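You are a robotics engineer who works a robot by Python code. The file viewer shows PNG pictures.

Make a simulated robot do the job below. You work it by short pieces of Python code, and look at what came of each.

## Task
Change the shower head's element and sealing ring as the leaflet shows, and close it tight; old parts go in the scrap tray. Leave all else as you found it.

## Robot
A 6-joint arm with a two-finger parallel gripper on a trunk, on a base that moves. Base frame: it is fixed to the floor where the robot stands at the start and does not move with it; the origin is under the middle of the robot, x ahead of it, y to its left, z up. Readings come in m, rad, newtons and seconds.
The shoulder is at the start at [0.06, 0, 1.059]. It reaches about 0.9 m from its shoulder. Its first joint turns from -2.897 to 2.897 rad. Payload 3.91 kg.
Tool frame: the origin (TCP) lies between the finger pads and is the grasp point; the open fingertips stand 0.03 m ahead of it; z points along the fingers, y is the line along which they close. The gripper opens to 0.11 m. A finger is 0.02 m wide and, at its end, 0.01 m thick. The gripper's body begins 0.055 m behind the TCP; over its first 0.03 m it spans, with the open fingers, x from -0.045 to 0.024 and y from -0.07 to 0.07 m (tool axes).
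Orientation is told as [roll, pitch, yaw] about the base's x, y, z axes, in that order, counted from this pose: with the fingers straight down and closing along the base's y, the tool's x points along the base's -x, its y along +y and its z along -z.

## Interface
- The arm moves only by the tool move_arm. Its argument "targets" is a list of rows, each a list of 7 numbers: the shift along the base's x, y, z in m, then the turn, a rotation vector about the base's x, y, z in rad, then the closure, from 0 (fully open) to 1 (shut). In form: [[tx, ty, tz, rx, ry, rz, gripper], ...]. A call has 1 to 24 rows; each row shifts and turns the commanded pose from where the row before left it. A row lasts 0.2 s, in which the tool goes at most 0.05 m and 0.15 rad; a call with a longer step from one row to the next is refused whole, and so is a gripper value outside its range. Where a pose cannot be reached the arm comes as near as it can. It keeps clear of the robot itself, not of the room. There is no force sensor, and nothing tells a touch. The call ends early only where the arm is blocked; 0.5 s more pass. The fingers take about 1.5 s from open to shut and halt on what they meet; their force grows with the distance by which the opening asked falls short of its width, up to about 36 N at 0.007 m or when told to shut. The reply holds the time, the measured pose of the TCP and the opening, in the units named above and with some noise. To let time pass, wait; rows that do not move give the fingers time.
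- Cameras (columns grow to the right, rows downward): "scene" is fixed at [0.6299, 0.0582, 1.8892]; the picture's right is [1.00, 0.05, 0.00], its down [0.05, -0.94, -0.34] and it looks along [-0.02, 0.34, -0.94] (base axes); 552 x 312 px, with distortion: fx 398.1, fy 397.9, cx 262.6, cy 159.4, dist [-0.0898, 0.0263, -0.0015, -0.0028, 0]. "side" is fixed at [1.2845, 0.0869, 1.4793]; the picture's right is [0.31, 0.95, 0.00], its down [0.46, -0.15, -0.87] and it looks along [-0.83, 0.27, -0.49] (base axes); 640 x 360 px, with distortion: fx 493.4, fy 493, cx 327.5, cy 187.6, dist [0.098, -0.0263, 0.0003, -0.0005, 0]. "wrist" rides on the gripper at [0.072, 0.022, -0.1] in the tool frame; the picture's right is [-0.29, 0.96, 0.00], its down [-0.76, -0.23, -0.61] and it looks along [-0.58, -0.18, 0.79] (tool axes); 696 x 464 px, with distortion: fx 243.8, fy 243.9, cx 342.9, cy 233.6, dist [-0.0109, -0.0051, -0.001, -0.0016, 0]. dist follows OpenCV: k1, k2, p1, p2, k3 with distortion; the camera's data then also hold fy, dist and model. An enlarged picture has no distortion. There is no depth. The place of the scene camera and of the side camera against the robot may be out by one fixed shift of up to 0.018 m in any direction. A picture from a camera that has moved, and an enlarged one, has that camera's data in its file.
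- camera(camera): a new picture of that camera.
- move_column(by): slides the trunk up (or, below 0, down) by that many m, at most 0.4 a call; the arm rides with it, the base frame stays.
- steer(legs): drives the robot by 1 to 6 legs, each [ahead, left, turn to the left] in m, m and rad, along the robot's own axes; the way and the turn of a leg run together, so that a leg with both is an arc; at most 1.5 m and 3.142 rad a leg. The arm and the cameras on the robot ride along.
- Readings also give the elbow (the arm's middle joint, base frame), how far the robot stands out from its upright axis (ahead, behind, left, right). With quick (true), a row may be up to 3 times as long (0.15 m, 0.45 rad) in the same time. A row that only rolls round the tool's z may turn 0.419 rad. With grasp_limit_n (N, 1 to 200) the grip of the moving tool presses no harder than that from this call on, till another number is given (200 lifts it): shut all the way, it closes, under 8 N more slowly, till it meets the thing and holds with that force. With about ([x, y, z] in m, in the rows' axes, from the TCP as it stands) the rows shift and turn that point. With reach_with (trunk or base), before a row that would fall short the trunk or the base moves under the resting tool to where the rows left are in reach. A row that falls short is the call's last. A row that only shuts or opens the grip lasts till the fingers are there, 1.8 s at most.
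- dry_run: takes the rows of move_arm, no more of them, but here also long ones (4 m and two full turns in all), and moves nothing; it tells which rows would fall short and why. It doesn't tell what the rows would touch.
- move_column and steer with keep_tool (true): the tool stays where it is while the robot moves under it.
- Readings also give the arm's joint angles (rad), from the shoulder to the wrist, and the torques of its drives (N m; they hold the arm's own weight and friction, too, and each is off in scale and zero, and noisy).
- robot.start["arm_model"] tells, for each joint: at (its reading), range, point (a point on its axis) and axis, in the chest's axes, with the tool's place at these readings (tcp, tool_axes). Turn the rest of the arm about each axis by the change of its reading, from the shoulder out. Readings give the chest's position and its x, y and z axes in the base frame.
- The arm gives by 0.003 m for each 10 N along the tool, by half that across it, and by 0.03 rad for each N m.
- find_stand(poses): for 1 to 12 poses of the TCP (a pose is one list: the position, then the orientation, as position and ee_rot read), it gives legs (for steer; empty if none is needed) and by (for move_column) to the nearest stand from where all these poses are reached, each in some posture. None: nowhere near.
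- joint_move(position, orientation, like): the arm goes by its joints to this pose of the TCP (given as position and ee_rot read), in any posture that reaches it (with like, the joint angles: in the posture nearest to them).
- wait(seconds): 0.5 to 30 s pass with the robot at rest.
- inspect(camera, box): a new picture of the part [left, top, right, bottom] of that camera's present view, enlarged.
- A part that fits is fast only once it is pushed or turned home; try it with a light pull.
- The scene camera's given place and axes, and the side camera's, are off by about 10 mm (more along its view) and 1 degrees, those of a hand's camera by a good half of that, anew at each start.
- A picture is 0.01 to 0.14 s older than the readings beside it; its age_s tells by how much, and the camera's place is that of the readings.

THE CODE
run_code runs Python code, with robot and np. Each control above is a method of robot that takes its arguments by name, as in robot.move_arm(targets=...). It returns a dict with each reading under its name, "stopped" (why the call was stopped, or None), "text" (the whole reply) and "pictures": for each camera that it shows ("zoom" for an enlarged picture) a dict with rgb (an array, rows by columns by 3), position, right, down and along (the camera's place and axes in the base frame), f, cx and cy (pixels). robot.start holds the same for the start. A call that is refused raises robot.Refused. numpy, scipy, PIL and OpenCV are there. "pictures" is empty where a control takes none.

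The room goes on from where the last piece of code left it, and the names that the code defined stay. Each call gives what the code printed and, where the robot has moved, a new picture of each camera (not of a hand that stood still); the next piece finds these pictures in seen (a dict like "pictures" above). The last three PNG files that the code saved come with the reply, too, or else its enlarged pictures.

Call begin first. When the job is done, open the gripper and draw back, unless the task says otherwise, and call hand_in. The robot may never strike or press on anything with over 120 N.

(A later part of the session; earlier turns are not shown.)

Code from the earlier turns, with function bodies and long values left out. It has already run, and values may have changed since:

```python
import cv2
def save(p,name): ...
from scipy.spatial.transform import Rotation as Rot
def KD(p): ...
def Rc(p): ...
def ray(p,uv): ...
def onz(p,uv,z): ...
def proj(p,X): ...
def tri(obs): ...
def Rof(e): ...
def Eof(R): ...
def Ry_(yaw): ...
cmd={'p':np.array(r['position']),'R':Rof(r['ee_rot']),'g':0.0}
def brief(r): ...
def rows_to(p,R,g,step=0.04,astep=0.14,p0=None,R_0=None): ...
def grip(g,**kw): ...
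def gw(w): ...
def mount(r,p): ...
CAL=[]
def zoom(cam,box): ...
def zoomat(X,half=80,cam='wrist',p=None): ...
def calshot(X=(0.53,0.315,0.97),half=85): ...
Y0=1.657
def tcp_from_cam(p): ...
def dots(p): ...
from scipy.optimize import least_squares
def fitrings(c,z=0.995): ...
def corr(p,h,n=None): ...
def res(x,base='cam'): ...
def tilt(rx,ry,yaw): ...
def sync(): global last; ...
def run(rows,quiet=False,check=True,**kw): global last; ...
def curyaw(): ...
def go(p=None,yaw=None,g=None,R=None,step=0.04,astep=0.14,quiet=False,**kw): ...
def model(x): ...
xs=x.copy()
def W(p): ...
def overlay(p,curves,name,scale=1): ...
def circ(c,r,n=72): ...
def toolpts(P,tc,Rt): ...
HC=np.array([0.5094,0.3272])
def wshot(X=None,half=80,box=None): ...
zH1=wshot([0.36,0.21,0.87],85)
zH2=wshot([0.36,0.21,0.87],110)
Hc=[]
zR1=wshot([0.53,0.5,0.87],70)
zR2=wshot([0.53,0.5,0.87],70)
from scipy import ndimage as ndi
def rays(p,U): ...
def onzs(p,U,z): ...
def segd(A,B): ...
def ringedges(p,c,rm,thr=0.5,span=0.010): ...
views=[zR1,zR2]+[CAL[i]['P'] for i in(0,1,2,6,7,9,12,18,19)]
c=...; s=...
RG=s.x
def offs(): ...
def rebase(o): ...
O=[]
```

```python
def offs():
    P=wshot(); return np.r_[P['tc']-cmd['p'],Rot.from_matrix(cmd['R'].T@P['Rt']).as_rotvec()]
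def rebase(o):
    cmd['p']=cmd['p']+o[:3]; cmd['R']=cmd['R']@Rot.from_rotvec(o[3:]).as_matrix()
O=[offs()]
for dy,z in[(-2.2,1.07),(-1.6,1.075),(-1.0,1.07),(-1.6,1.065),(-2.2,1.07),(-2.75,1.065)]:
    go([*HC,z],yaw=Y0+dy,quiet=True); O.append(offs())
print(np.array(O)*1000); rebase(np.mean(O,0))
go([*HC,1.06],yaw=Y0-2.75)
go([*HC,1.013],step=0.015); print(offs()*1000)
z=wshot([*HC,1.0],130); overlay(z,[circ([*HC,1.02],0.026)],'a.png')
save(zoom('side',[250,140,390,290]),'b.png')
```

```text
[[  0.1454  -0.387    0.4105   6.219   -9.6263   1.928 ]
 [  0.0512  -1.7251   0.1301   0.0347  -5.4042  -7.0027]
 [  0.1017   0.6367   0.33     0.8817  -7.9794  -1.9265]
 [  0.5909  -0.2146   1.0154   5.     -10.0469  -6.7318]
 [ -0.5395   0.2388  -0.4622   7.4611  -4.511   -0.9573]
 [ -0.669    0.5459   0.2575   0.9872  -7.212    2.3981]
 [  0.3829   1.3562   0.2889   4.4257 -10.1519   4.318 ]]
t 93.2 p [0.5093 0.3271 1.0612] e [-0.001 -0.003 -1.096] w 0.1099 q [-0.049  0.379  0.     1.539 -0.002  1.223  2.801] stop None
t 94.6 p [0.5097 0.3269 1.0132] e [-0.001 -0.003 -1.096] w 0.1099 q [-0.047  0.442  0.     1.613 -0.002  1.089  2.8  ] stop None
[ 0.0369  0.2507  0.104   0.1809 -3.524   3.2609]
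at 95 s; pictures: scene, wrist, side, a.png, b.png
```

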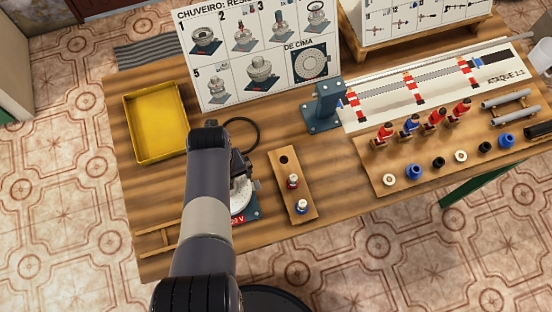

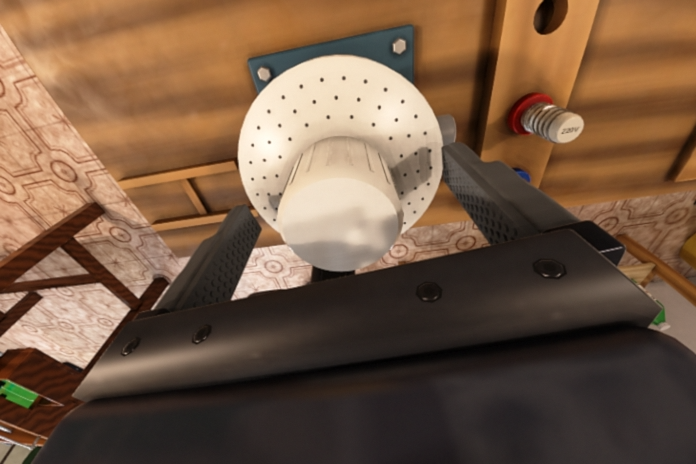

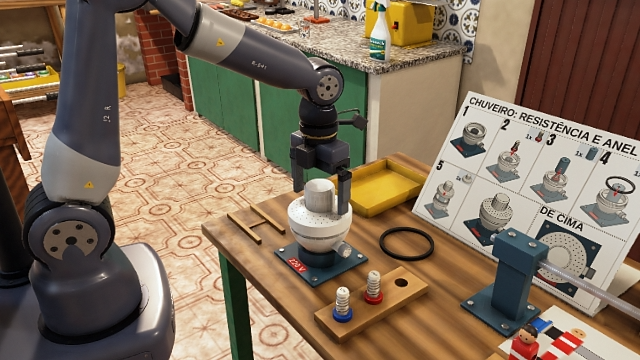

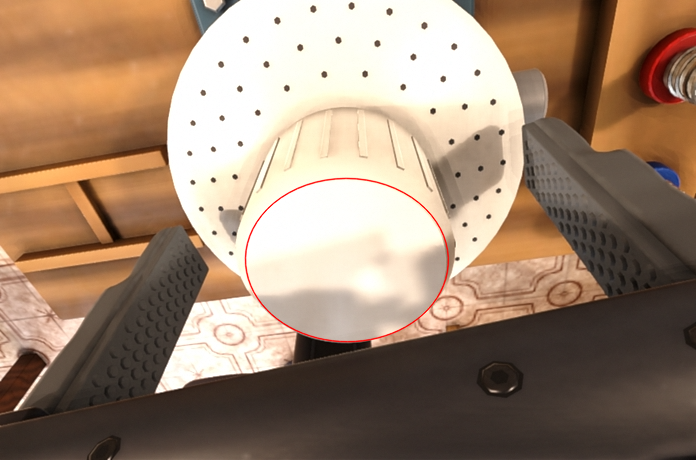

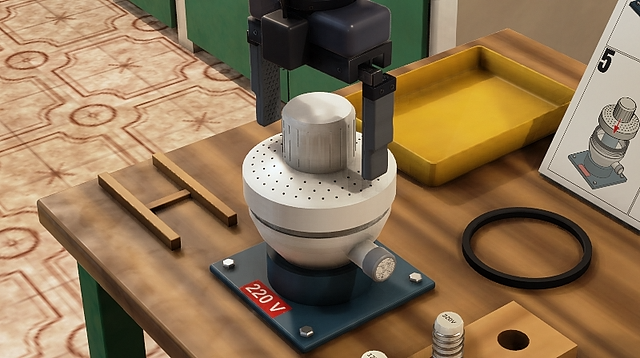

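```python
ids,XM=model(xs); CAP0=np.array([xs[6],xs[7],0.9713]); XL=XM-CAP0
def cappose(Z,c0,a0=None,verbose=True):
    d=dots(Z); best=None
    al=np.arange(0,np.pi,0.015) if a0 is None else a0+np.arange(-0.3,0.3,0.015)
    for a in al:
        U=proj(Z,XL@Rot.from_rotvec([0,0,a]).as_matrix().T+c0); df=(d[:,None]-U[None]).reshape(-1,2); df=df[np.abs(df).max(1)<20]
        if len(df)==0: continue
        sc_=np.exp(-((df[:,None]-df[None])**2).sum(2)/8).sum(1); j=sc_.argmax()
        if best is None or sc_[j]>best[0]: best=(sc_[j],a,df[j])
    x=np.r_[c0,0,0,best[1]]; sh=best[2]
    f=lambda x: proj(Z,XL@(Rot.from_rotvec([x[3],x[4],0])*Rot.from_rotvec([0,0,x[5]])).as_matrix().T+x[:3])
    for th in(6,4,2.5):
        D=np.linalg.norm(f(x)[None]+sh-d[:,None],axis=2); k=D.min(1)<th; j=D.argmin(1)[k]; sh=0
        s=least_squares(lambda x:(f(x)[j]-d[k]).ravel(),x,loss='soft_l1',f_scale=0.4,x_scale=1e-3); x=s.x
    if verbose: print('cap',x,'n',k.sum(),'/',len(d),'rms %.2f'%np.sqrt(np.mean(s.fun**2)))
    return x
BOXC=[190,30,500,240]
cp=cappose(wshot(box=BOXC),CAP0,0.0)
r=grip(1.0); print(r['joint torques'])
cp=cappose(wshot(box=BOXC),CAP0,0.0)
for i in range(3):
    r=go(yaw=curyaw()+0.15,astep=0.05); print(r['joint torques']); cp=cappose(wshot(box=BOXC),cp[:3],cp[5]+0.1)
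```

```text
cap [ 0.5091  0.3266  0.9716 -0.0015  0.001  -0.0004] n 42 / 42 rms 0.17
t 96.1 p [0.5088 0.3253 1.0124] e [-0.003  0.004 -1.097] w 0.0566 q [-0.045  0.438  0.     1.62   0.007  1.082  2.793] stop None
[0.69, -13.38, 0.0, -6.89, -0.16, -0.4, -0.12]
cap [ 0.5086  0.3268  0.9715 -0.0003  0.0016 -0.001 ] n 40 / 40 rms 0.08
t 97.0 p [0.5089 0.3254 1.0125] e [-0.003  0.004 -0.961] w 0.0566 q [-0.044  0.438  0.     1.618  0.007  1.084  2.656] stop None
[0.37, -13.07, -0.06, -7.23, -0.37, -0.31, -0.35]
cap [ 0.509   0.3267  0.9715 -0.0008  0.0001  0.1355] n 40 / 40 rms 0.07
t 97.9 p [0.5089 0.3254 1.0126] e [-0.004  0.003 -0.8  ] w 0.0566 q [-0.045  0.44   0.     1.616  0.007  1.084  2.499] stop None
[-0.85, -12.44, 0.03, -6.65, -0.02, -0.45, -0.29]
cap [ 0.5086  0.3262  0.9721 -0.0012 -0.0002  0.2947] n 40 / 41 rms 0.06
t 98.7 p [0.509  0.3255 1.0127] e [-0.003  0.003 -0.648] w 0.0566 q [-0.044  0.44   0.     1.616  0.007  1.086  2.344] stop None
[0.41, -12.17, -0.02, -6.71, -0.26, -0.4, -0.07]
cap [ 0.5091  0.3264  0.9717 -0.0005 -0.0001  0.4469] n 40 / 41 rms 0.06
at 99 s; pictures: scene, wrist, side, 195_zoom.png, 199_zoom.png, 203_zoom.png
```

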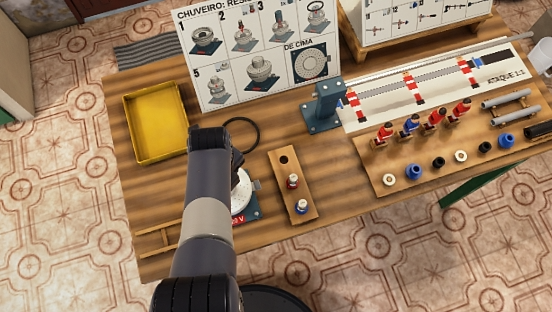

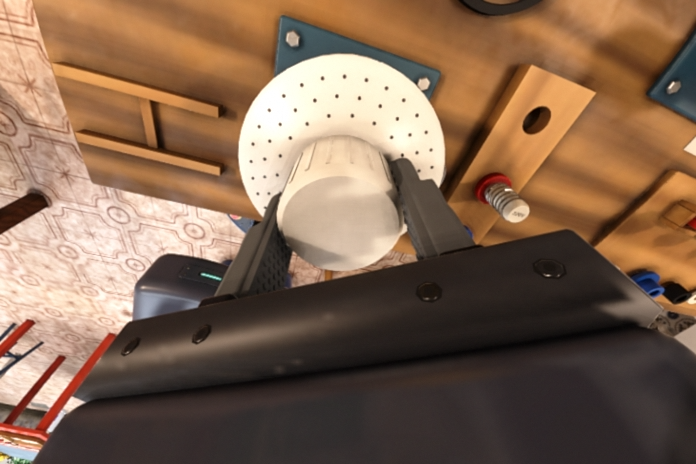

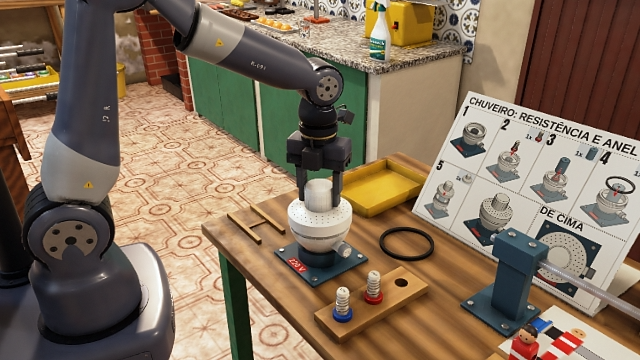

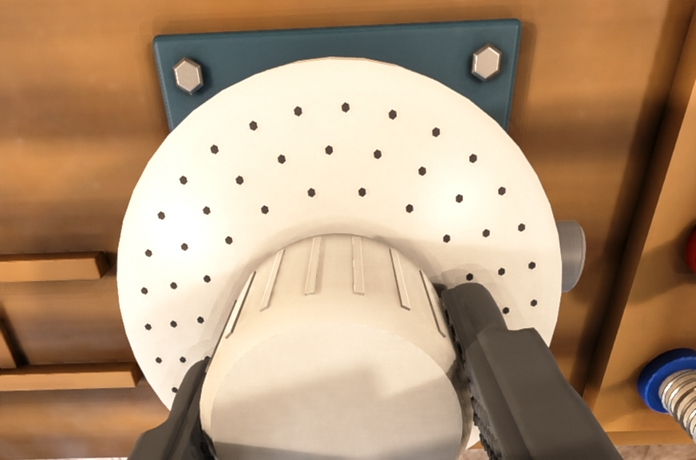

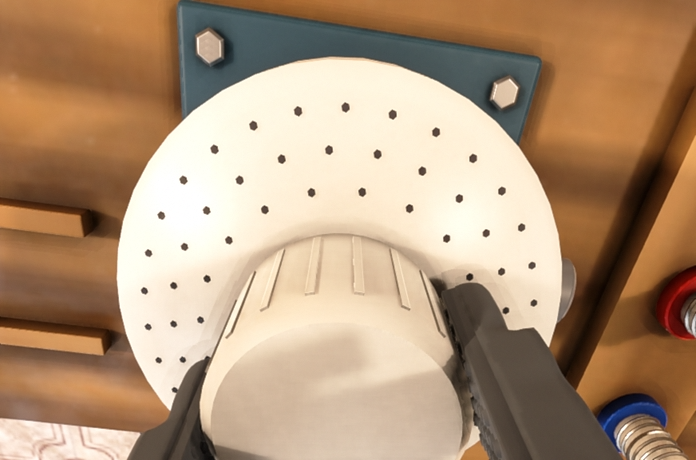

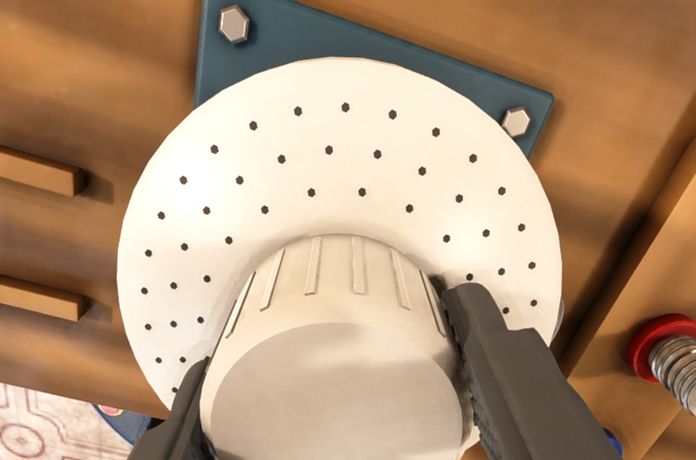

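```python
LOG=[]
for i in range(6):
    r=go(cmd['p']+[0,0,0.0005],yaw=curyaw()+0.85,astep=0.14,quiet=True); cp=cappose(wshot(box=BOXC),cp[:3],cp[5]+0.85)
    print('   cmd z %.4f'%cmd['p'][2],r['position'],r['ee_rot'],r['joint torques']); LOG.append((cp.copy(),cmd['p'][2]))
save(zoom('side',[270,160,380,280]),'b.png')
```

```text
cap [ 0.5095  0.3273  0.9722 -0.0024  0.0001  1.3003] n 41 / 42 rms 0.11
   cmd z 1.0135 [0.5101, 0.3272, 1.0134] [-0.005, 0.004, 0.206] [-0.37, -13.2, 0.03, -7.47, 0.25, -0.49, -0.08]
cap [ 0.5095  0.3275  0.9735  0.0003 -0.0001  2.1521] n 40 / 40 rms 0.07
   cmd z 1.0140 [0.5098, 0.3275, 1.0139] [-0.005, 0.003, 1.058] [0.46, -13.35, -0.04, -5.97, -0.14, 0.32, -0.11]
cap [0.5089 0.3271 0.973  0.0007 0.     3.0002] n 41 / 43 rms 0.07
   cmd z 1.0145 [0.5085, 0.3276, 1.0143] [-0.004, 0.003, 1.905] [0.5, -13.4, -0.04, -5.55, -0.35, 0.34, -0.08]
cap [0.5086 0.3273 0.9734 0.0001 0.0002 3.8549] n 40 / 41 rms 0.07
   cmd z 1.0150 [0.5082, 0.3273, 1.0148] [-0.002, 0.004, 2.76] [0.5, -13.49, -0.06, -5.44, -0.38, 0.27, -0.08]
cap [ 0.5085  0.3269  0.9743  0.0001 -0.0001  4.703 ] n 38 / 38 rms 0.10
   cmd z 1.0155 [0.5084, 0.3265, 1.0149] [-0.003, 0.004, -2.675] [0.66, -13.23, -0.03, -6.95, -0.39, -0.2, -0.05]
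cap [ 0.5087  0.3271  0.976  -0.0002  0.0012  5.5526] n 39 / 39 rms 0.18
   cmd z 1.0160 [0.5091, 0.3261, 1.0175] [-0.004, 0.005, -1.826] [0.53, -13.36, 0.02, -7.04, -0.37, -0.31, -0.11]
at 109 s; pictures: scene, wrist, side, b.png
```

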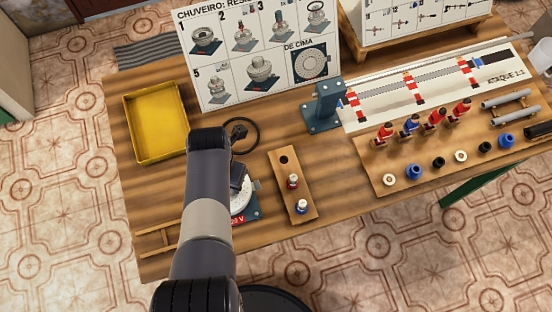

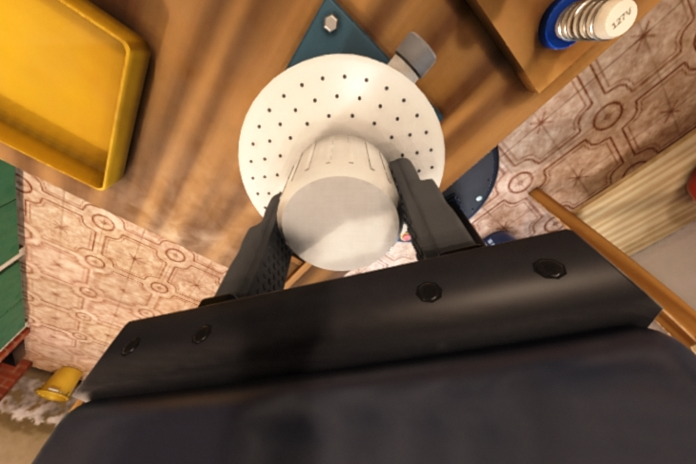

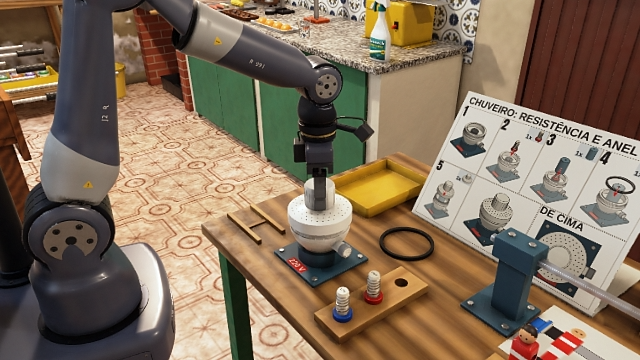

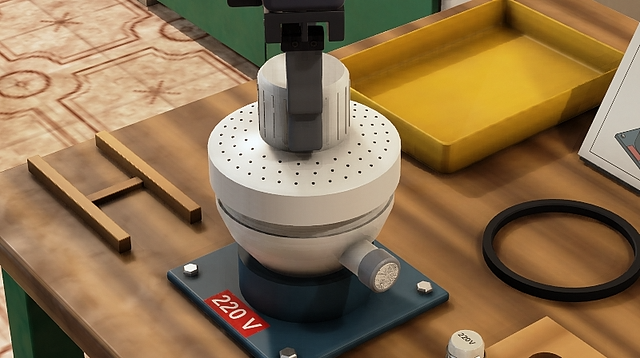

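```python
def tq(r): return np.array(r['joint torques'])
def pulltest(d=0.004):
    p0=cmd['p'].copy()
    r=go(p0+[0,0,d],step=0.002,quiet=True); a=wshot()['tc']-cmd['p']; print('pull',a*1000,tq(r))
    r=go(p0,step=0.002,quiet=True); b=wshot()['tc']-cmd['p']; print('back',b*1000,tq(r))
pulltest()
```

```text
pull [-0.4275 -0.376  -2.8886] [  0.67 -17.68  -0.03  -9.83  -0.32   0.03  -0.04]
back [-0.4344 -0.4141  1.1114] [  0.01 -12.91  -0.05  -7.68  -0.25  -0.36   0.01]
at 110 s; pictures: scene, wrist, side
```

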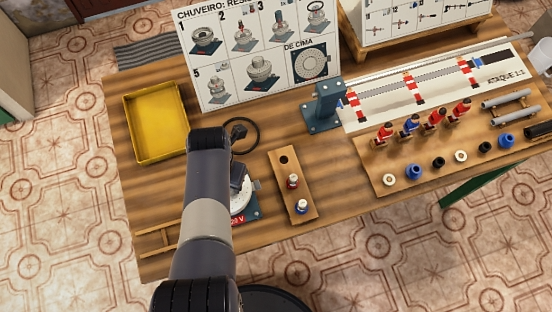

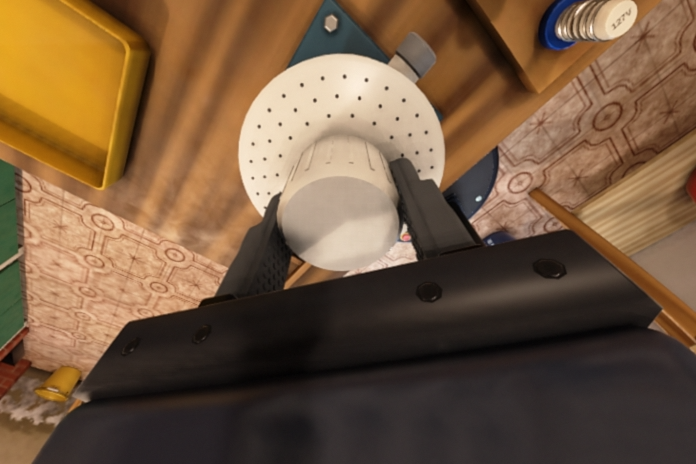

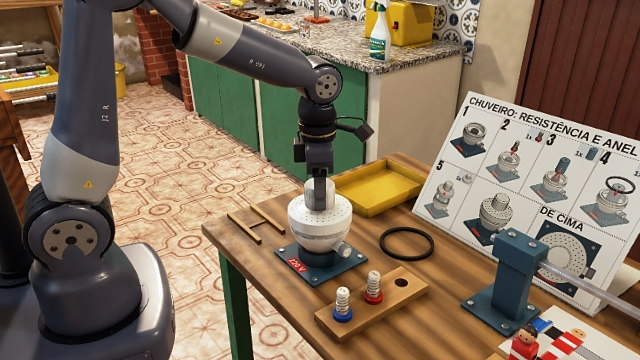

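```python
HC=np.array([0.5090,0.3270])
grip(gw(0.085),quiet=True)
go([*HC,1.0165],yaw=Y0-2.75,astep=0.14)
r=grip(1.0); print(tq(r)); cp=cappose(wshot(box=BOXC),cp[:3],cp[5])
go(cmd['p']+[0,0,0.0015],quiet=True)
for i in range(8):
    r=go(cmd['p']+[0,0,0.69*0.004/6.283],yaw=curyaw()+0.69,astep=0.14,quiet=True); cp=cappose(wshot(box=BOXC),cp[:3],cp[5]+0.69)
    print('   cmd z %.4f'%cmd['p'][2],r['position'],r['joint torques']); LOG.append((cp.copy(),cmd['p'][2]))
pulltest()
save(zoom('side',[270,160,380,280]),'b.png')
```

```text
t 119.7 p [0.5102 0.3259 1.0168] e [ 0.001  0.006 -1.094] w 0.0844 q [-0.045  0.431  0.     1.614  0.003  1.091  2.794] stop None
t 120.9 p [0.5084 0.3255 1.0174] e [ 0.001  0.004 -1.093] w 0.0563 q [-0.047  0.433  0.     1.613  0.002  1.093  2.794] stop None
[  0.69 -13.05   0.    -7.1   -0.29  -0.25  -0.01]
cap [0.5086 0.3263 0.9758 0.0005 0.0005 5.5523] n 38 / 39 rms 0.04
cap [ 0.5091  0.3264  0.9758 -0.0016  0.0008  6.2428] n 40 / 40 rms 0.05
   cmd z 1.0184 [0.5085, 0.3256, 1.0178] [0.56, -15.08, -0.01, -8.49, -0.31, -0.27, -0.09]
cap [ 0.5103  0.3267  0.9753 -0.001   0.0006  6.9369] n 40 / 40 rms 0.05
   cmd z 1.0189 [0.5109, 0.326, 1.0169] [0.57, -15.13, 0.03, -8.43, -0.31, -0.25, -0.09]
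cap [ 0.5107  0.3268  0.9757  0.     -0.0009  7.6296] n 40 / 40 rms 0.04
   cmd z 1.0193 [0.5108, 0.3261, 1.0174] [0.37, -14.39, 0.0, -8.03, -0.31, -0.43, -0.11]
cap [ 0.5096  0.3278  0.9773 -0.0004 -0.0005  8.318 ] n 40 / 43 rms 0.04
   cmd z 1.0198 [0.509, 0.327, 1.0186] [0.4, -15.45, -0.05, -8.58, -0.35, -0.27, -0.08]
cap [ 0.5088  0.3272  0.9779  0.0015 -0.0005  9.0078] n 39 / 39 rms 0.04
   cmd z 1.0202 [0.5089, 0.327, 1.0191] [0.5, -15.66, 0.01, -8.5, -0.34, -0.3, -0.09]
cap [ 0.5091  0.3271  0.9778 -0.0005 -0.0008  9.6968] n 38 / 38 rms 0.05
   cmd z 1.0206 [0.509, 0.3267, 1.02] [0.6, -15.7, -0.02, -8.49, -0.33, -0.36, -0.1]
cap [ 0.5087  0.3268  0.9788 -0.0003 -0.0003 10.3839] n 37 / 38 rms 0.05
   cmd z 1.0211 [0.5091, 0.3266, 1.0204] [0.56, -15.55, -0.04, -8.6, -0.35, -0.34, -0.11]
cap [ 0.5094  0.3266  0.9796 -0.      0.0005 11.0787] n 39 / 40 rms 0.07
   cmd z 1.0215 [0.5094, 0.3256, 1.0205] [0.57, -15.61, 0.02, -8.74, -0.31, -0.31, -0.1]
pull [ 0.7438 -0.3049 -4.4868] [  0.66 -19.78  -0.05 -11.43  -0.3    0.06  -0.11]
back [ 0.737  -0.353  -0.4868] [  0.5  -14.98   0.04  -9.23  -0.4   -0.35  -0.02]
at 133 s; pictures: scene, wrist, side, b.png
```

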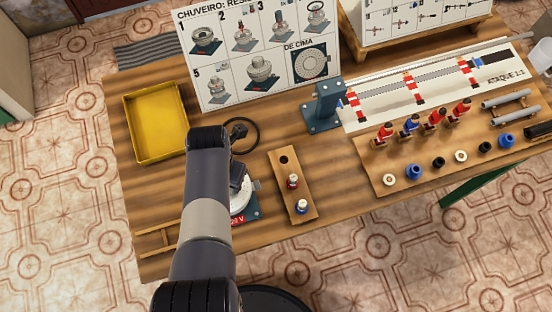

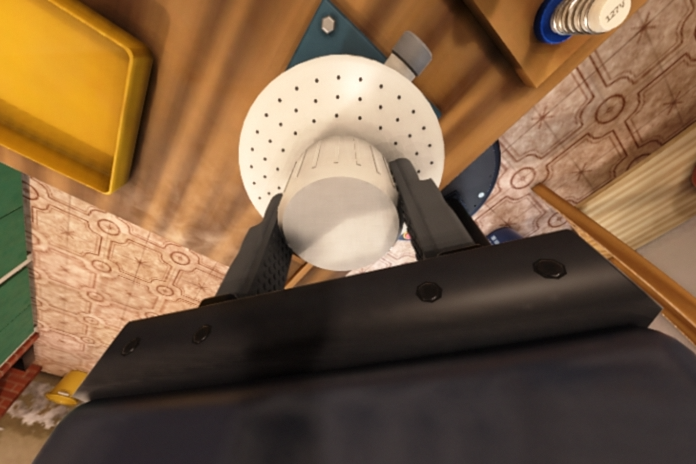

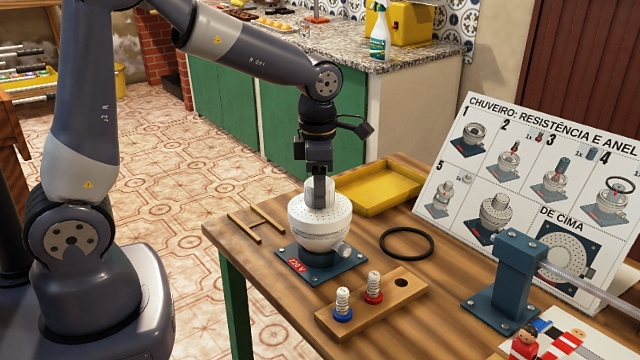

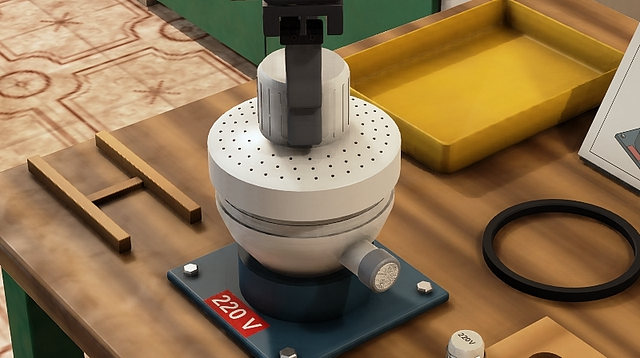

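```python
HC=np.array([0.5093,0.3269])
go(cmd['p']-[0,0,0.001],quiet=True)
grip(gw(0.085),quiet=True)
go([*HC,1.0205],yaw=Y0-2.75,astep=0.14)
r=grip(1.0); print(tq(r)); cp=cappose(wshot(box=BOXC),cp[:3],cp[5])
go(cmd['p']+[0,0,0.003],quiet=True)
for i in range(14):
    r=go(cmd['p']+[0,0,0.39*0.004/6.283],yaw=curyaw()+0.39,astep=0.14,quiet=True); cp=cappose(wshot(box=BOXC),cp[:3],cp[5]+0.39)
    print('   cmd z %.4f'%cmd['p'][2],r['position'],r['joint torques']); LOG.append((cp.copy(),cmd['p'][2]))
    if r['joint torques'][1]>-14.6: break
pulltest(0.003)
save(zoom('side',[270,160,380,280]),'b.png')
```

```text
t 143.2 p [0.5104 0.3266 1.0208] e [ 0.     0.    -1.096] w 0.0853 q [-0.045  0.428  0.     1.604  0.     1.11   2.796] stop None
t 144.4 p [0.5086 0.3275 1.0214] e [ 0.     0.    -1.091] w 0.0573 q [-0.047  0.428  0.     1.604  0.002  1.112  2.791] stop None
[  0.56 -13.19  -0.02  -5.87  -0.29   0.28  -0.02]
cap [ 0.5089  0.3268  0.9782  0.0007  0.001  11.0787] n 39 / 39 rms 0.05
cap [ 0.5094  0.3269  0.9788 -0.0017  0.0008 11.4656] n 41 / 42 rms 0.21
   cmd z 1.0237 [0.5084, 0.3274, 1.0217] [0.54, -16.52, -0.05, -9.28, -0.4, -0.19, -0.11]
cap [ 0.5091  0.3273  0.9786 -0.0012  0.0007 11.8547] n 40 / 40 rms 0.05
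   cmd z 1.0240 [0.5083, 0.3272, 1.0219] [0.48, -17.0, -0.02, -8.6, -0.36, -0.03, -0.1]
cap [ 0.5094  0.3266  0.9789 -0.0003  0.0018 12.2456] n 41 / 41 rms 0.22
   cmd z 1.0242 [0.5088, 0.3262, 1.0205] [0.51, -16.16, 0.01, -8.92, -0.39, -0.52, -0.12]
cap [ 0.51    0.3281  0.983  -0.0004  0.0014 12.6344] n 41 / 41 rms 0.23
   cmd z 1.0245 [0.5089, 0.3266, 1.0258] [-0.13, -12.91, -0.01, -6.23, -0.05, 0.08, -0.06]
pull [-0.7411  0.2664  1.4138] [  0.19 -12.74  -0.03  -6.01  -0.01   0.    -0.09]
back [-0.464   1.0403  0.0964] [  0.06 -13.    -0.04  -5.95   0.07   0.04  -0.07]
at 150 s; pictures: scene, wrist, side, b.png
```

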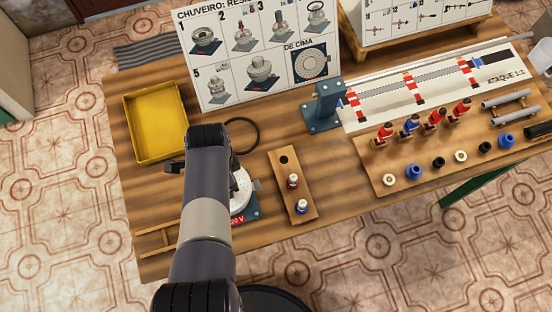

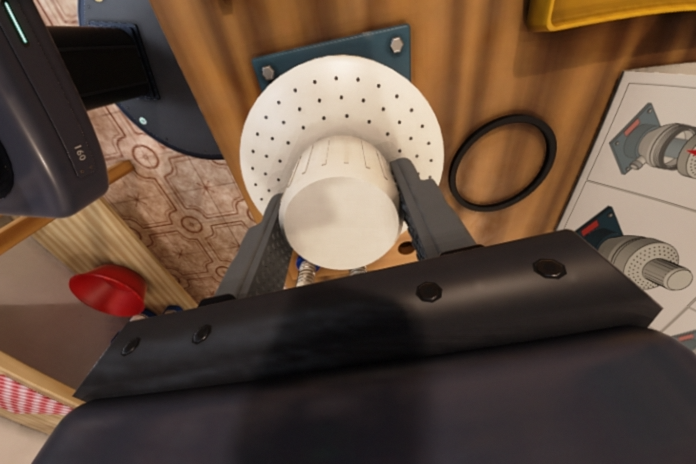

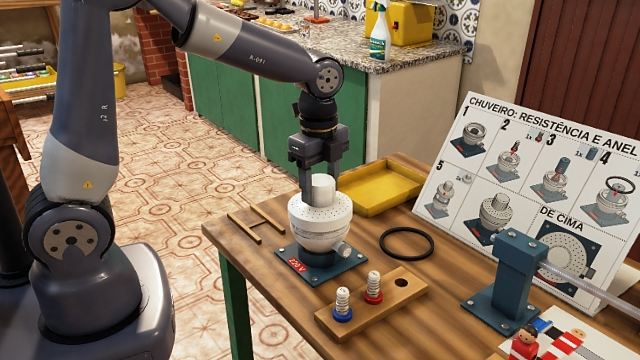

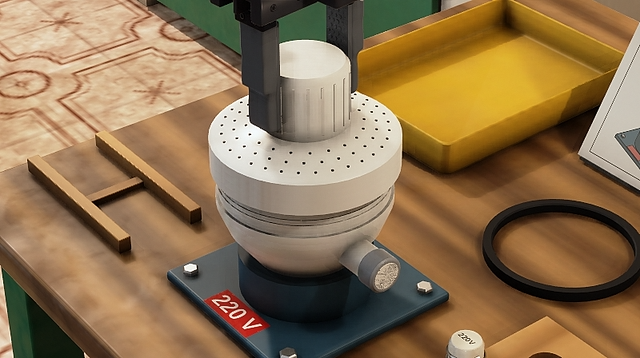

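```python
CAPFREE=dict(yaw=curyaw(),cap=cp.copy(),p=cmd['p'].copy()); print(CAPFREE)
r=go(cmd['p']+[0,0,0.02],step=0.004); print(tq(r)); save(zoom('side',[270,150,380,280]),'a.png')
r=go(cmd['p']+[0,0,0.04],step=0.006); print(tq(r)); save(zoom('side',[270,135,380,280]),'b.png')
```

```text
{'yaw': np.float64(0.4670000000000003), 'cap': array([ 0.51  ,  0.3281,  0.983 , -0.0004,  0.0014, 12.6344]), 'p': array([0.5093, 0.3269, 1.0245])}
t 151.4 p [0.5094 0.3276 1.0461] e [-0.001 -0.001  0.464] w 0.0573 q [-0.049  0.394  0.     1.566 -0.002  1.182  1.239] stop None
[ -0.52 -12.27  -0.04  -6.5    0.     0.08  -0.02]
t 153.3 p [0.5094 0.3255 1.086 ] e [-0.001 -0.001  0.464] w 0.0573 q [-0.049  0.349  0.     1.497 -0.002  1.297  1.239] stop None
[  0.37 -11.47  -0.06  -7.09   0.05   0.11  -0.08]
at 153 s; pictures: scene, wrist, side, a.png, b.png
```

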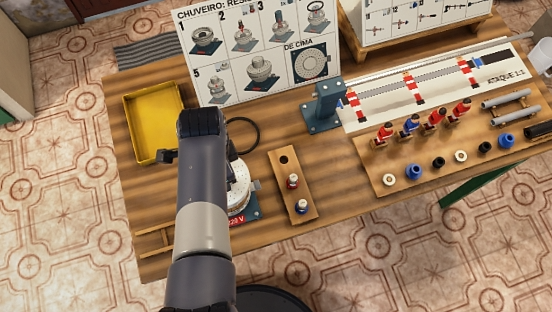

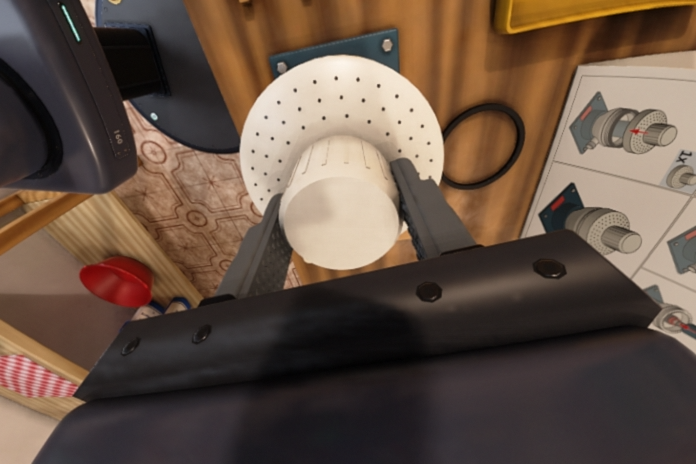

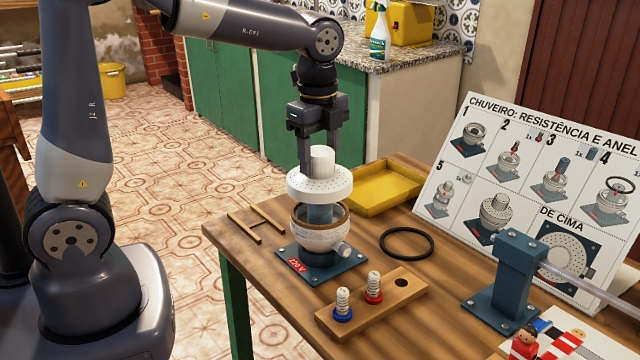

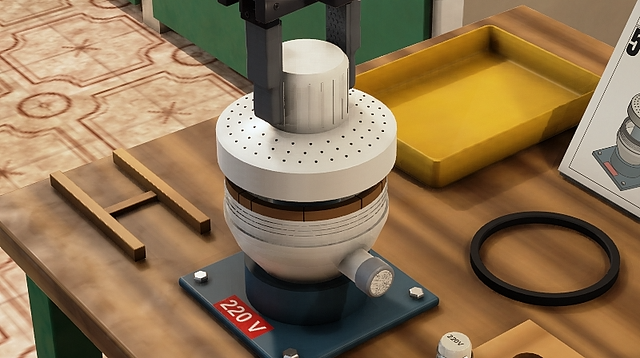

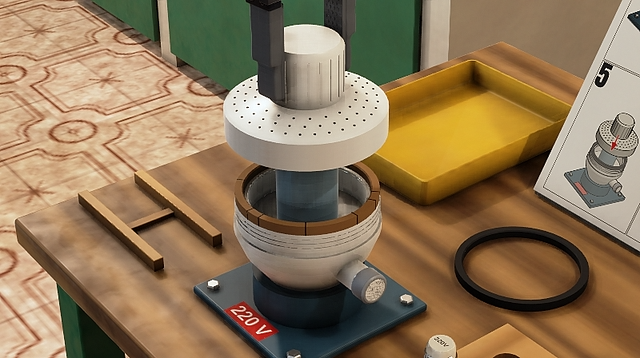

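```python
r=go(cmd['p']+[0,0,0.05],step=0.01); print(tq(r)); save(zoom('side',[260,115,390,280]),'a.png')
```

```text
t 154.7 p [0.5094 0.3265 1.1364] e [-0.001 -0.001  0.464] w 0.0573 q [-0.047  0.307  0.     1.395 -0.002  1.44   1.239] stop None
[  0.   -11.15  -0.05  -7.17   0.03   0.09  -0.07]
at 155 s; pictures: scene, wrist, side, a.png
```

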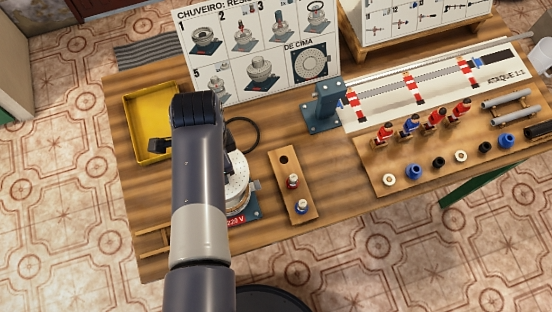

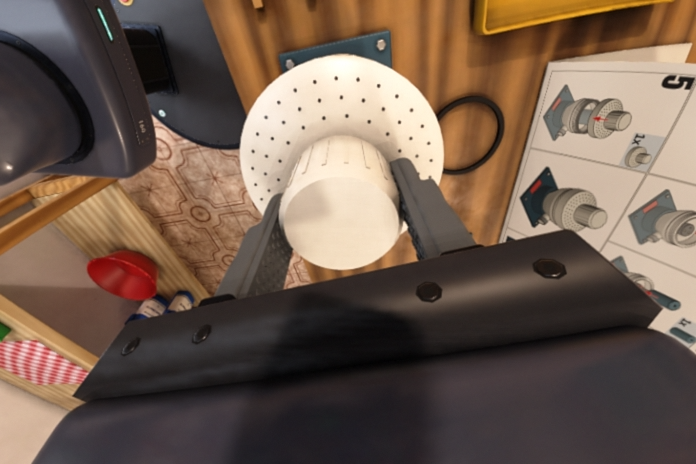

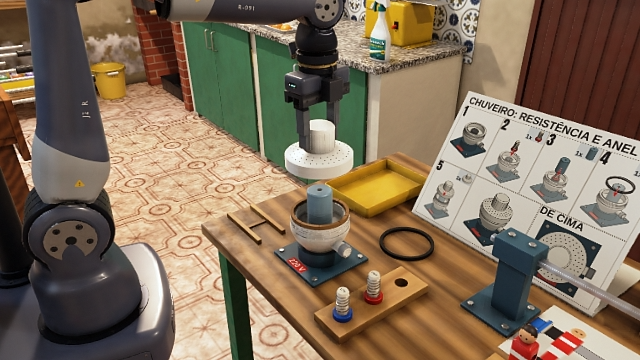

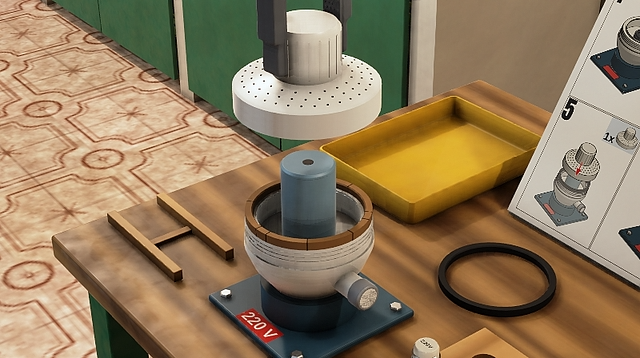

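```python
REST=np.array([0.350,0.2228])
go([*REST,cmd['p'][2]],step=0.03,quiet=True)
r=go([*REST,0.955],step=0.025); print(tq(r)); save(zoom('side',[195,130,335,275]),'a.png')
def descend(zmin,dz=0.002,thr=1.3,t0=None,verbose=True):
    base=t0
    while cmd['p'][2]>zmin+1e-6:
        r=go(cmd['p']-[0,0,min(dz,cmd['p'][2]-zmin)],quiet=True); t=tq(r)
        if base is None: base=t
        if verbose: print('z %.4f dev %s'%(cmd['p'][2],np.round((np.array(r['position'])-cmd['p'])*1000,1)),t)
        if t[1]-base[1]>thr: return True
    return False
print(descend(0.922,0.002,1.5))
save(zoom('side',[195,140,335,275]),'b.png')
```

```text
t 158.8 p [0.3504 0.2218 0.9567] e [-0.001 -0.001  0.464] w 0.0573 q [-0.529  0.452  0.     1.815  0.     0.876  1.719] stop None
[ -0.53 -12.3    0.03  -4.88   0.04   0.04  -0.02]
z 0.9530 dev [ 0.4 -1.4  1.3] [ -0.52 -12.07  -0.03  -5.29  -0.03  -0.01  -0.03]
z 0.9510 dev [ 0.4 -0.   1.3] [ -0.66 -11.86  -0.04  -4.9    0.01  -0.05  -0.01]
z 0.9490 dev [-0.2 -1.3  0.8] [ -0.23 -12.23  -0.07  -4.79   0.02  -0.03  -0.03]
z 0.9470 dev [1.5 0.4 1.1] [  0.05 -12.3   -0.07  -4.83   0.06  -0.03  -0.07]
z 0.9450 dev [-0.7  0.8  1.5] [ -0.2  -12.23  -0.06  -4.72   0.08   0.    -0.1 ]
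z 0.9430 dev [-0.2 -0.1  0.9] [ -0.2  -12.24  -0.03  -4.67   0.02  -0.02  -0.04]
z 0.9410 dev [-0.3 -0.6  0.8] [  0.21 -12.16   0.02  -5.18   0.09  -0.04  -0.08]
z 0.9390 dev [ 0.2 -0.7  1.4] [ -0.27 -12.19  -0.07  -4.73   0.03  -0.01  -0.05]
z 0.9370 dev [ 0.4 -0.2  1.6] [  0.08 -12.86   0.05  -4.61   0.09  -0.03  -0.08]
z 0.9350 dev [0.4 0.5 2.2] [ -0.36 -12.3   -0.04  -4.66   0.03   0.    -0.04]
z 0.9330 dev [-0.1  0.2  1.3] [ -0.13 -12.58   0.02  -4.51   0.01  -0.02  -0.04]
z 0.9310 dev [-0.5  0.2  1.7] [ -0.87 -11.71   0.    -4.51  -0.1    0.01   0.04]
z 0.9290 dev [-0.7  0.2  3.7] [-0.03 -9.35 -0.05 -3.66 -0.06 -0.31 -0.07]
True
at 166 s; pictures: scene, wrist, side, a.png, b.png
```

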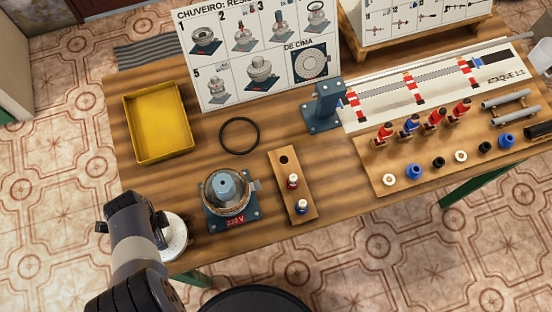

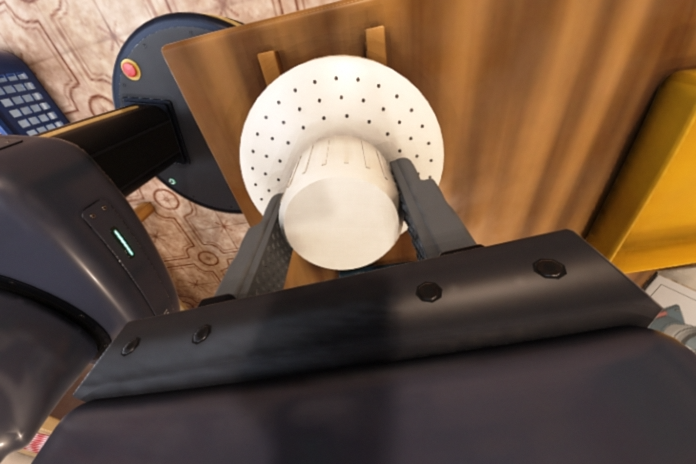

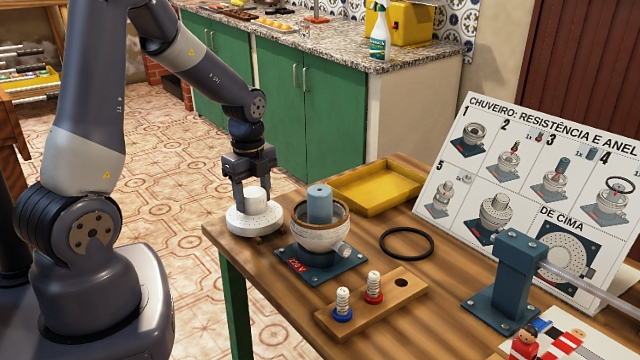

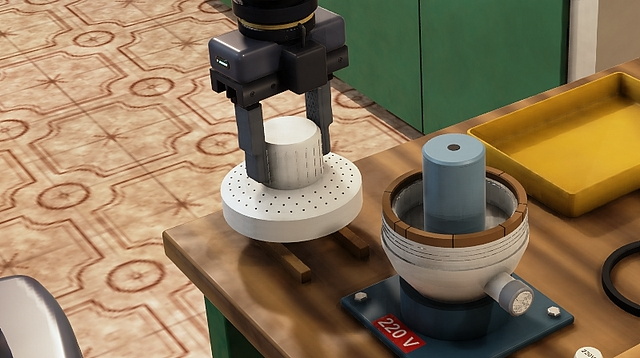

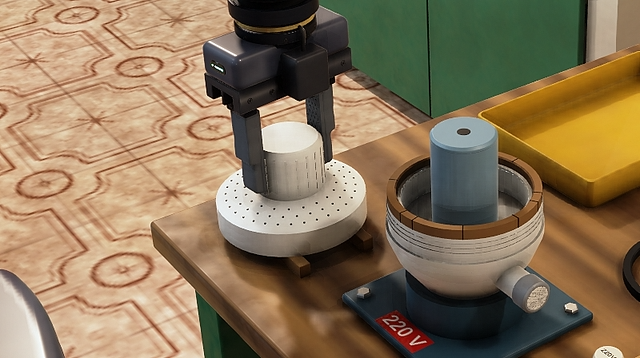

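```python
go(cmd['p']+[0,0,0.0015],quiet=True)
CAPREST=dict(p=cmd['p'].copy(),yaw=curyaw())
grip(gw(0.095),quiet=True)
cpr=cappose(wshot(box=BOXC),np.array([*REST,0.89]),CAPFREE['cap'][5])
go([*REST,1.10],step=0.03,g=0,quiet=True)
V=[];O=[]
for dy in(-1.2,0,1.3,2.6):
    go([*HC,1.09],yaw=Y0+dy,quiet=True); V.append(wshot([*HC,0.965],85)); O.append(offs())
print(np.array(O)*1000)
for i,n in zip((0,1,3),'abc'): save(V[i],n+'.png')
```

```text
cap [ 0.3505  0.2234  0.8901 -0.0011 -0.0008 12.6352] n 41 / 41 rms 0.19
[[-0.5213 -0.3572  1.6679  0.0071  6.2633 -6.3771]
 [ 0.3588  0.3836  2.3829  3.6962  5.3372 -0.5738]
 [ 1.0121 -0.9172  2.4057 -0.2405  2.5656 -5.2194]
 [-0.1118  0.0779  2.7041 -1.0939  3.0268 -3.4432]]
at 177 s; pictures: scene, wrist, side, a.png, b.png, c.png
```

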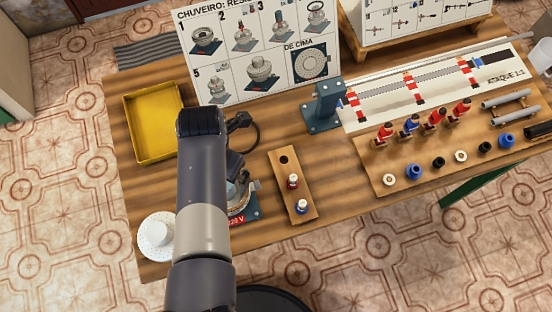

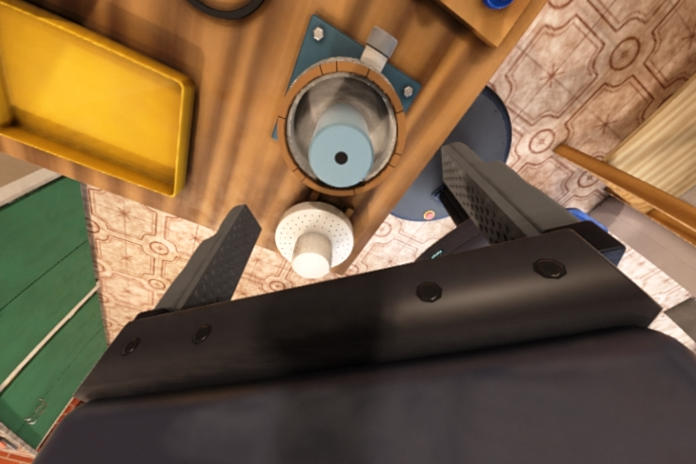

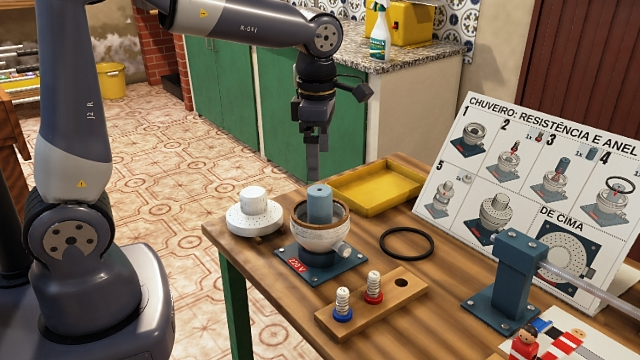

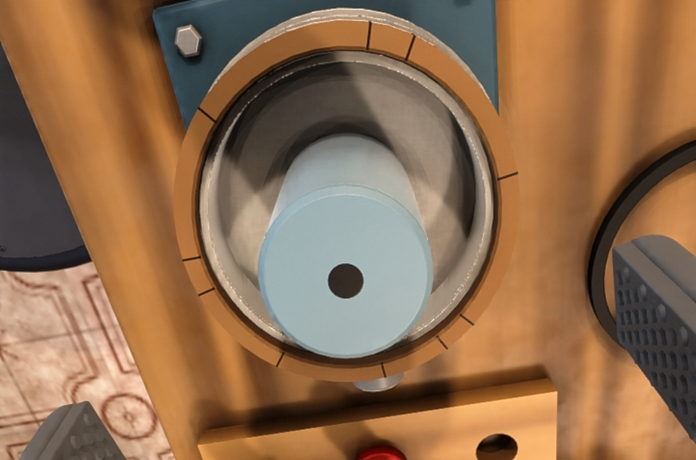

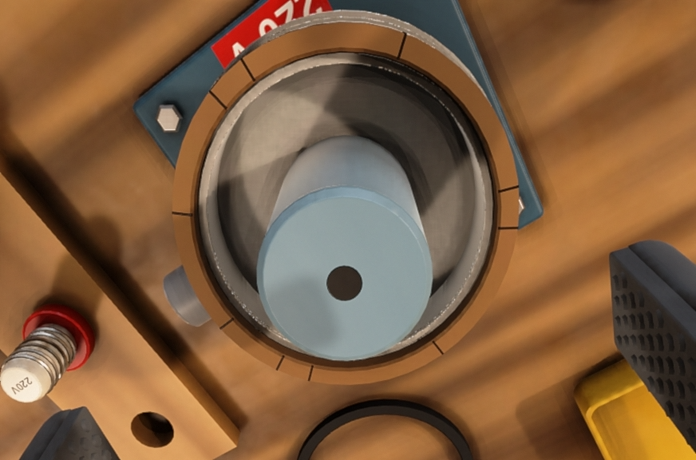

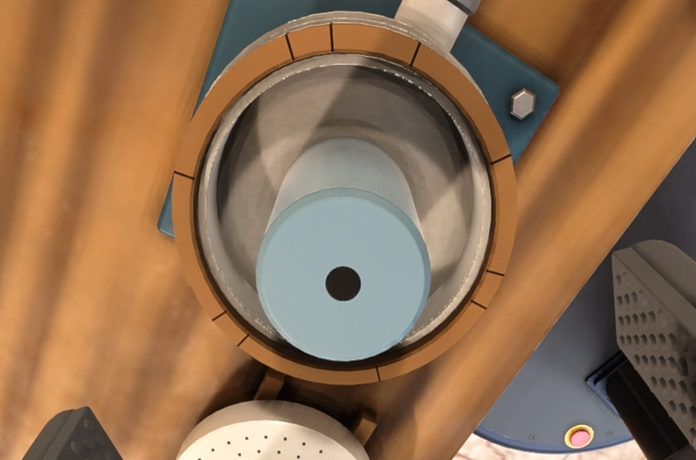

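```python
rebase(np.mean(O,0))
print('sleeve top',tri([(V[0],(345.5,281)),(V[1],(344,283.5)),(V[3],(343,283.5))]))
go([*HC,1.10],yaw=Y0+0.6,quiet=True)
Rv=tilt(0.6,0,Y0); go(np.array([*HC,0.96])-Rv[:,2]*0.125+[0,0,0.012],R=Rv)
VT=wshot([*HC,0.96],75); save(VT,'a.png')
save(wshot([HC[0],HC[1]-0.05,0.955],40),'b.png')
save(zoom('side',[280,175,365,260]),'c.png')
```

```text
sleeve top (array([0.5091, 0.327 , 1.0107]), array([0.0006, 0.0005, 0.0006]))
t 182.8 p [0.511  0.2549 1.0747] e [-0.06  -0.597  1.673] w 0.1096 q [-0.157 -0.084  0.     2.112 -0.267  0.545  0.346] stop None
at 183 s; pictures: scene, wrist, side, a.png, b.png, c.png
```

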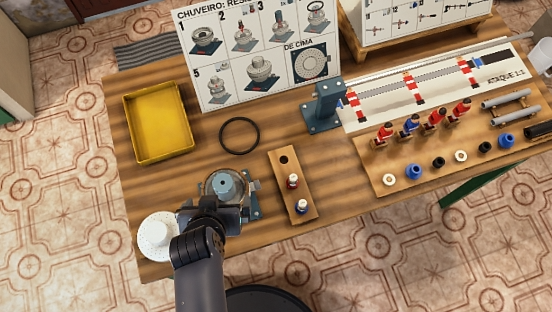

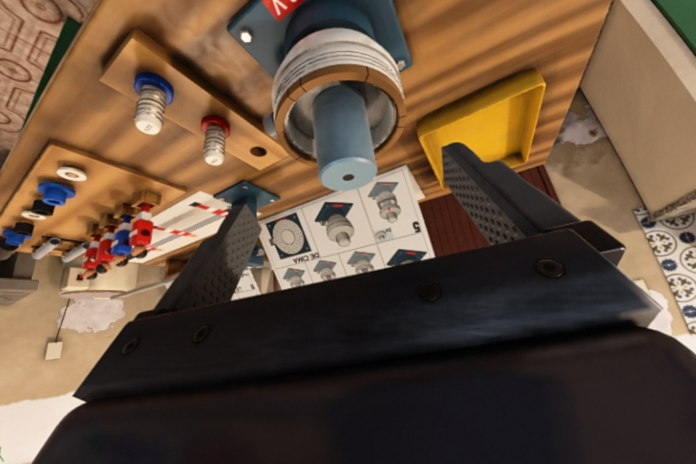

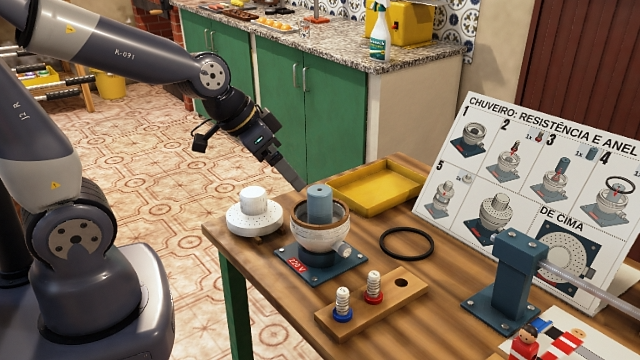

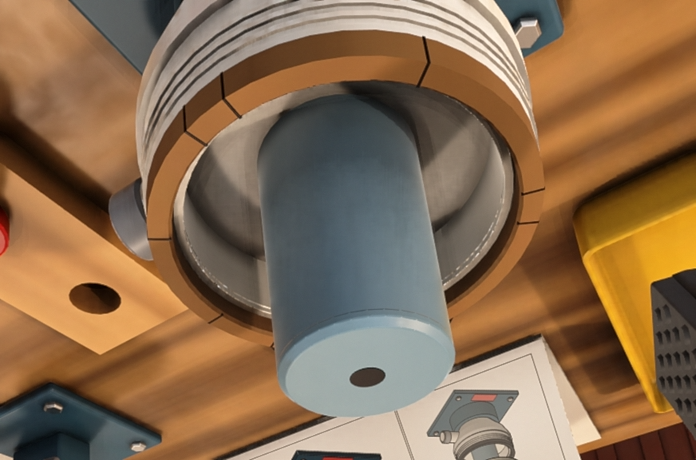

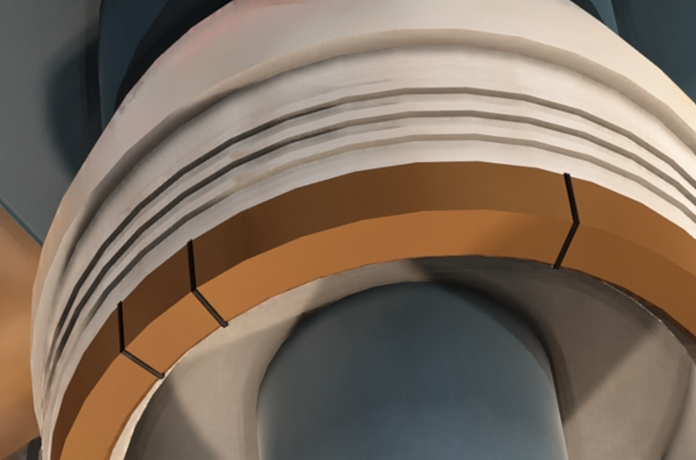

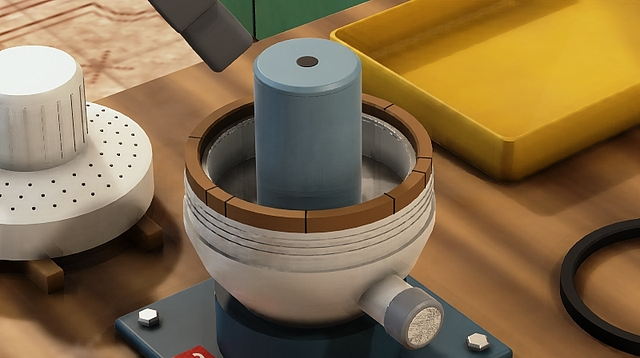

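```python
def rad(X): return np.round([np.linalg.norm(X[:2]-HC),X[2],np.arctan2(*(X[:2]-HC)[::-1])],4)
for n,o in [('outer top',[(V[1],(405.5,34)),(VT,(429,64)),(V[0],(199,108))]),('inner top',[(V[1],(401,59)),(VT,(418,88)),(V[0],(216,122))]),('sleeve',[(V[0],(345.5,281)),(V[1],(344,283.5)),(V[3],(343,283.5)),(VT,(367,377))])]:
    X,e=tri(o); print(n,X,rad(X),e)
def oncyl(p,uv,r,c=None,near=True):
    c=HC if c is None else c
    o,d=ray(p,uv); a=d[:2]@d[:2]; b=2*d[:2]@(o[:2]-c); cc=(o[:2]-c)@(o[:2]-c)-r*r; t=(-b+(-1 if near else 1)*np.sqrt(b*b-4*a*cc))/2/a; return o+t*d
print('ring bottom',oncyl(VT,(424,37),0.057),oncyl(VT,(429,64),0.057))
overlay(V[1],[circ([*HC,0.962],0.057),circ([*HC,0.962],0.050),circ([*HC,0.957],0.047),circ([*HC,1.009],0.0245)],'a.png',2)
overlay(VT,[circ([*HC,0.962],0.057),circ([*HC,0.962],0.050),circ([*HC,0.957],0.047),circ([*HC,1.009],0.0245)],'b.png',2)
```

```text
outer top [0.4814 0.2773 0.9632] [ 0.0569  0.9632 -2.0829] [0.0003 0.0002 0.0003]
inner top [0.4842 0.2827 0.9634] [ 0.0509  0.9634 -2.0879] [0.0008 0.0006 0.0004]
sleeve [0.5094 0.3269 1.0096] [0.0001 1.0096 0.5055] [0.0005 0.0006 0.001  0.0007]
ring bottom [0.4816 0.2771 0.9551] [0.4817 0.277  0.9635]
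at 183 s; pictures: a.png, b.png
```

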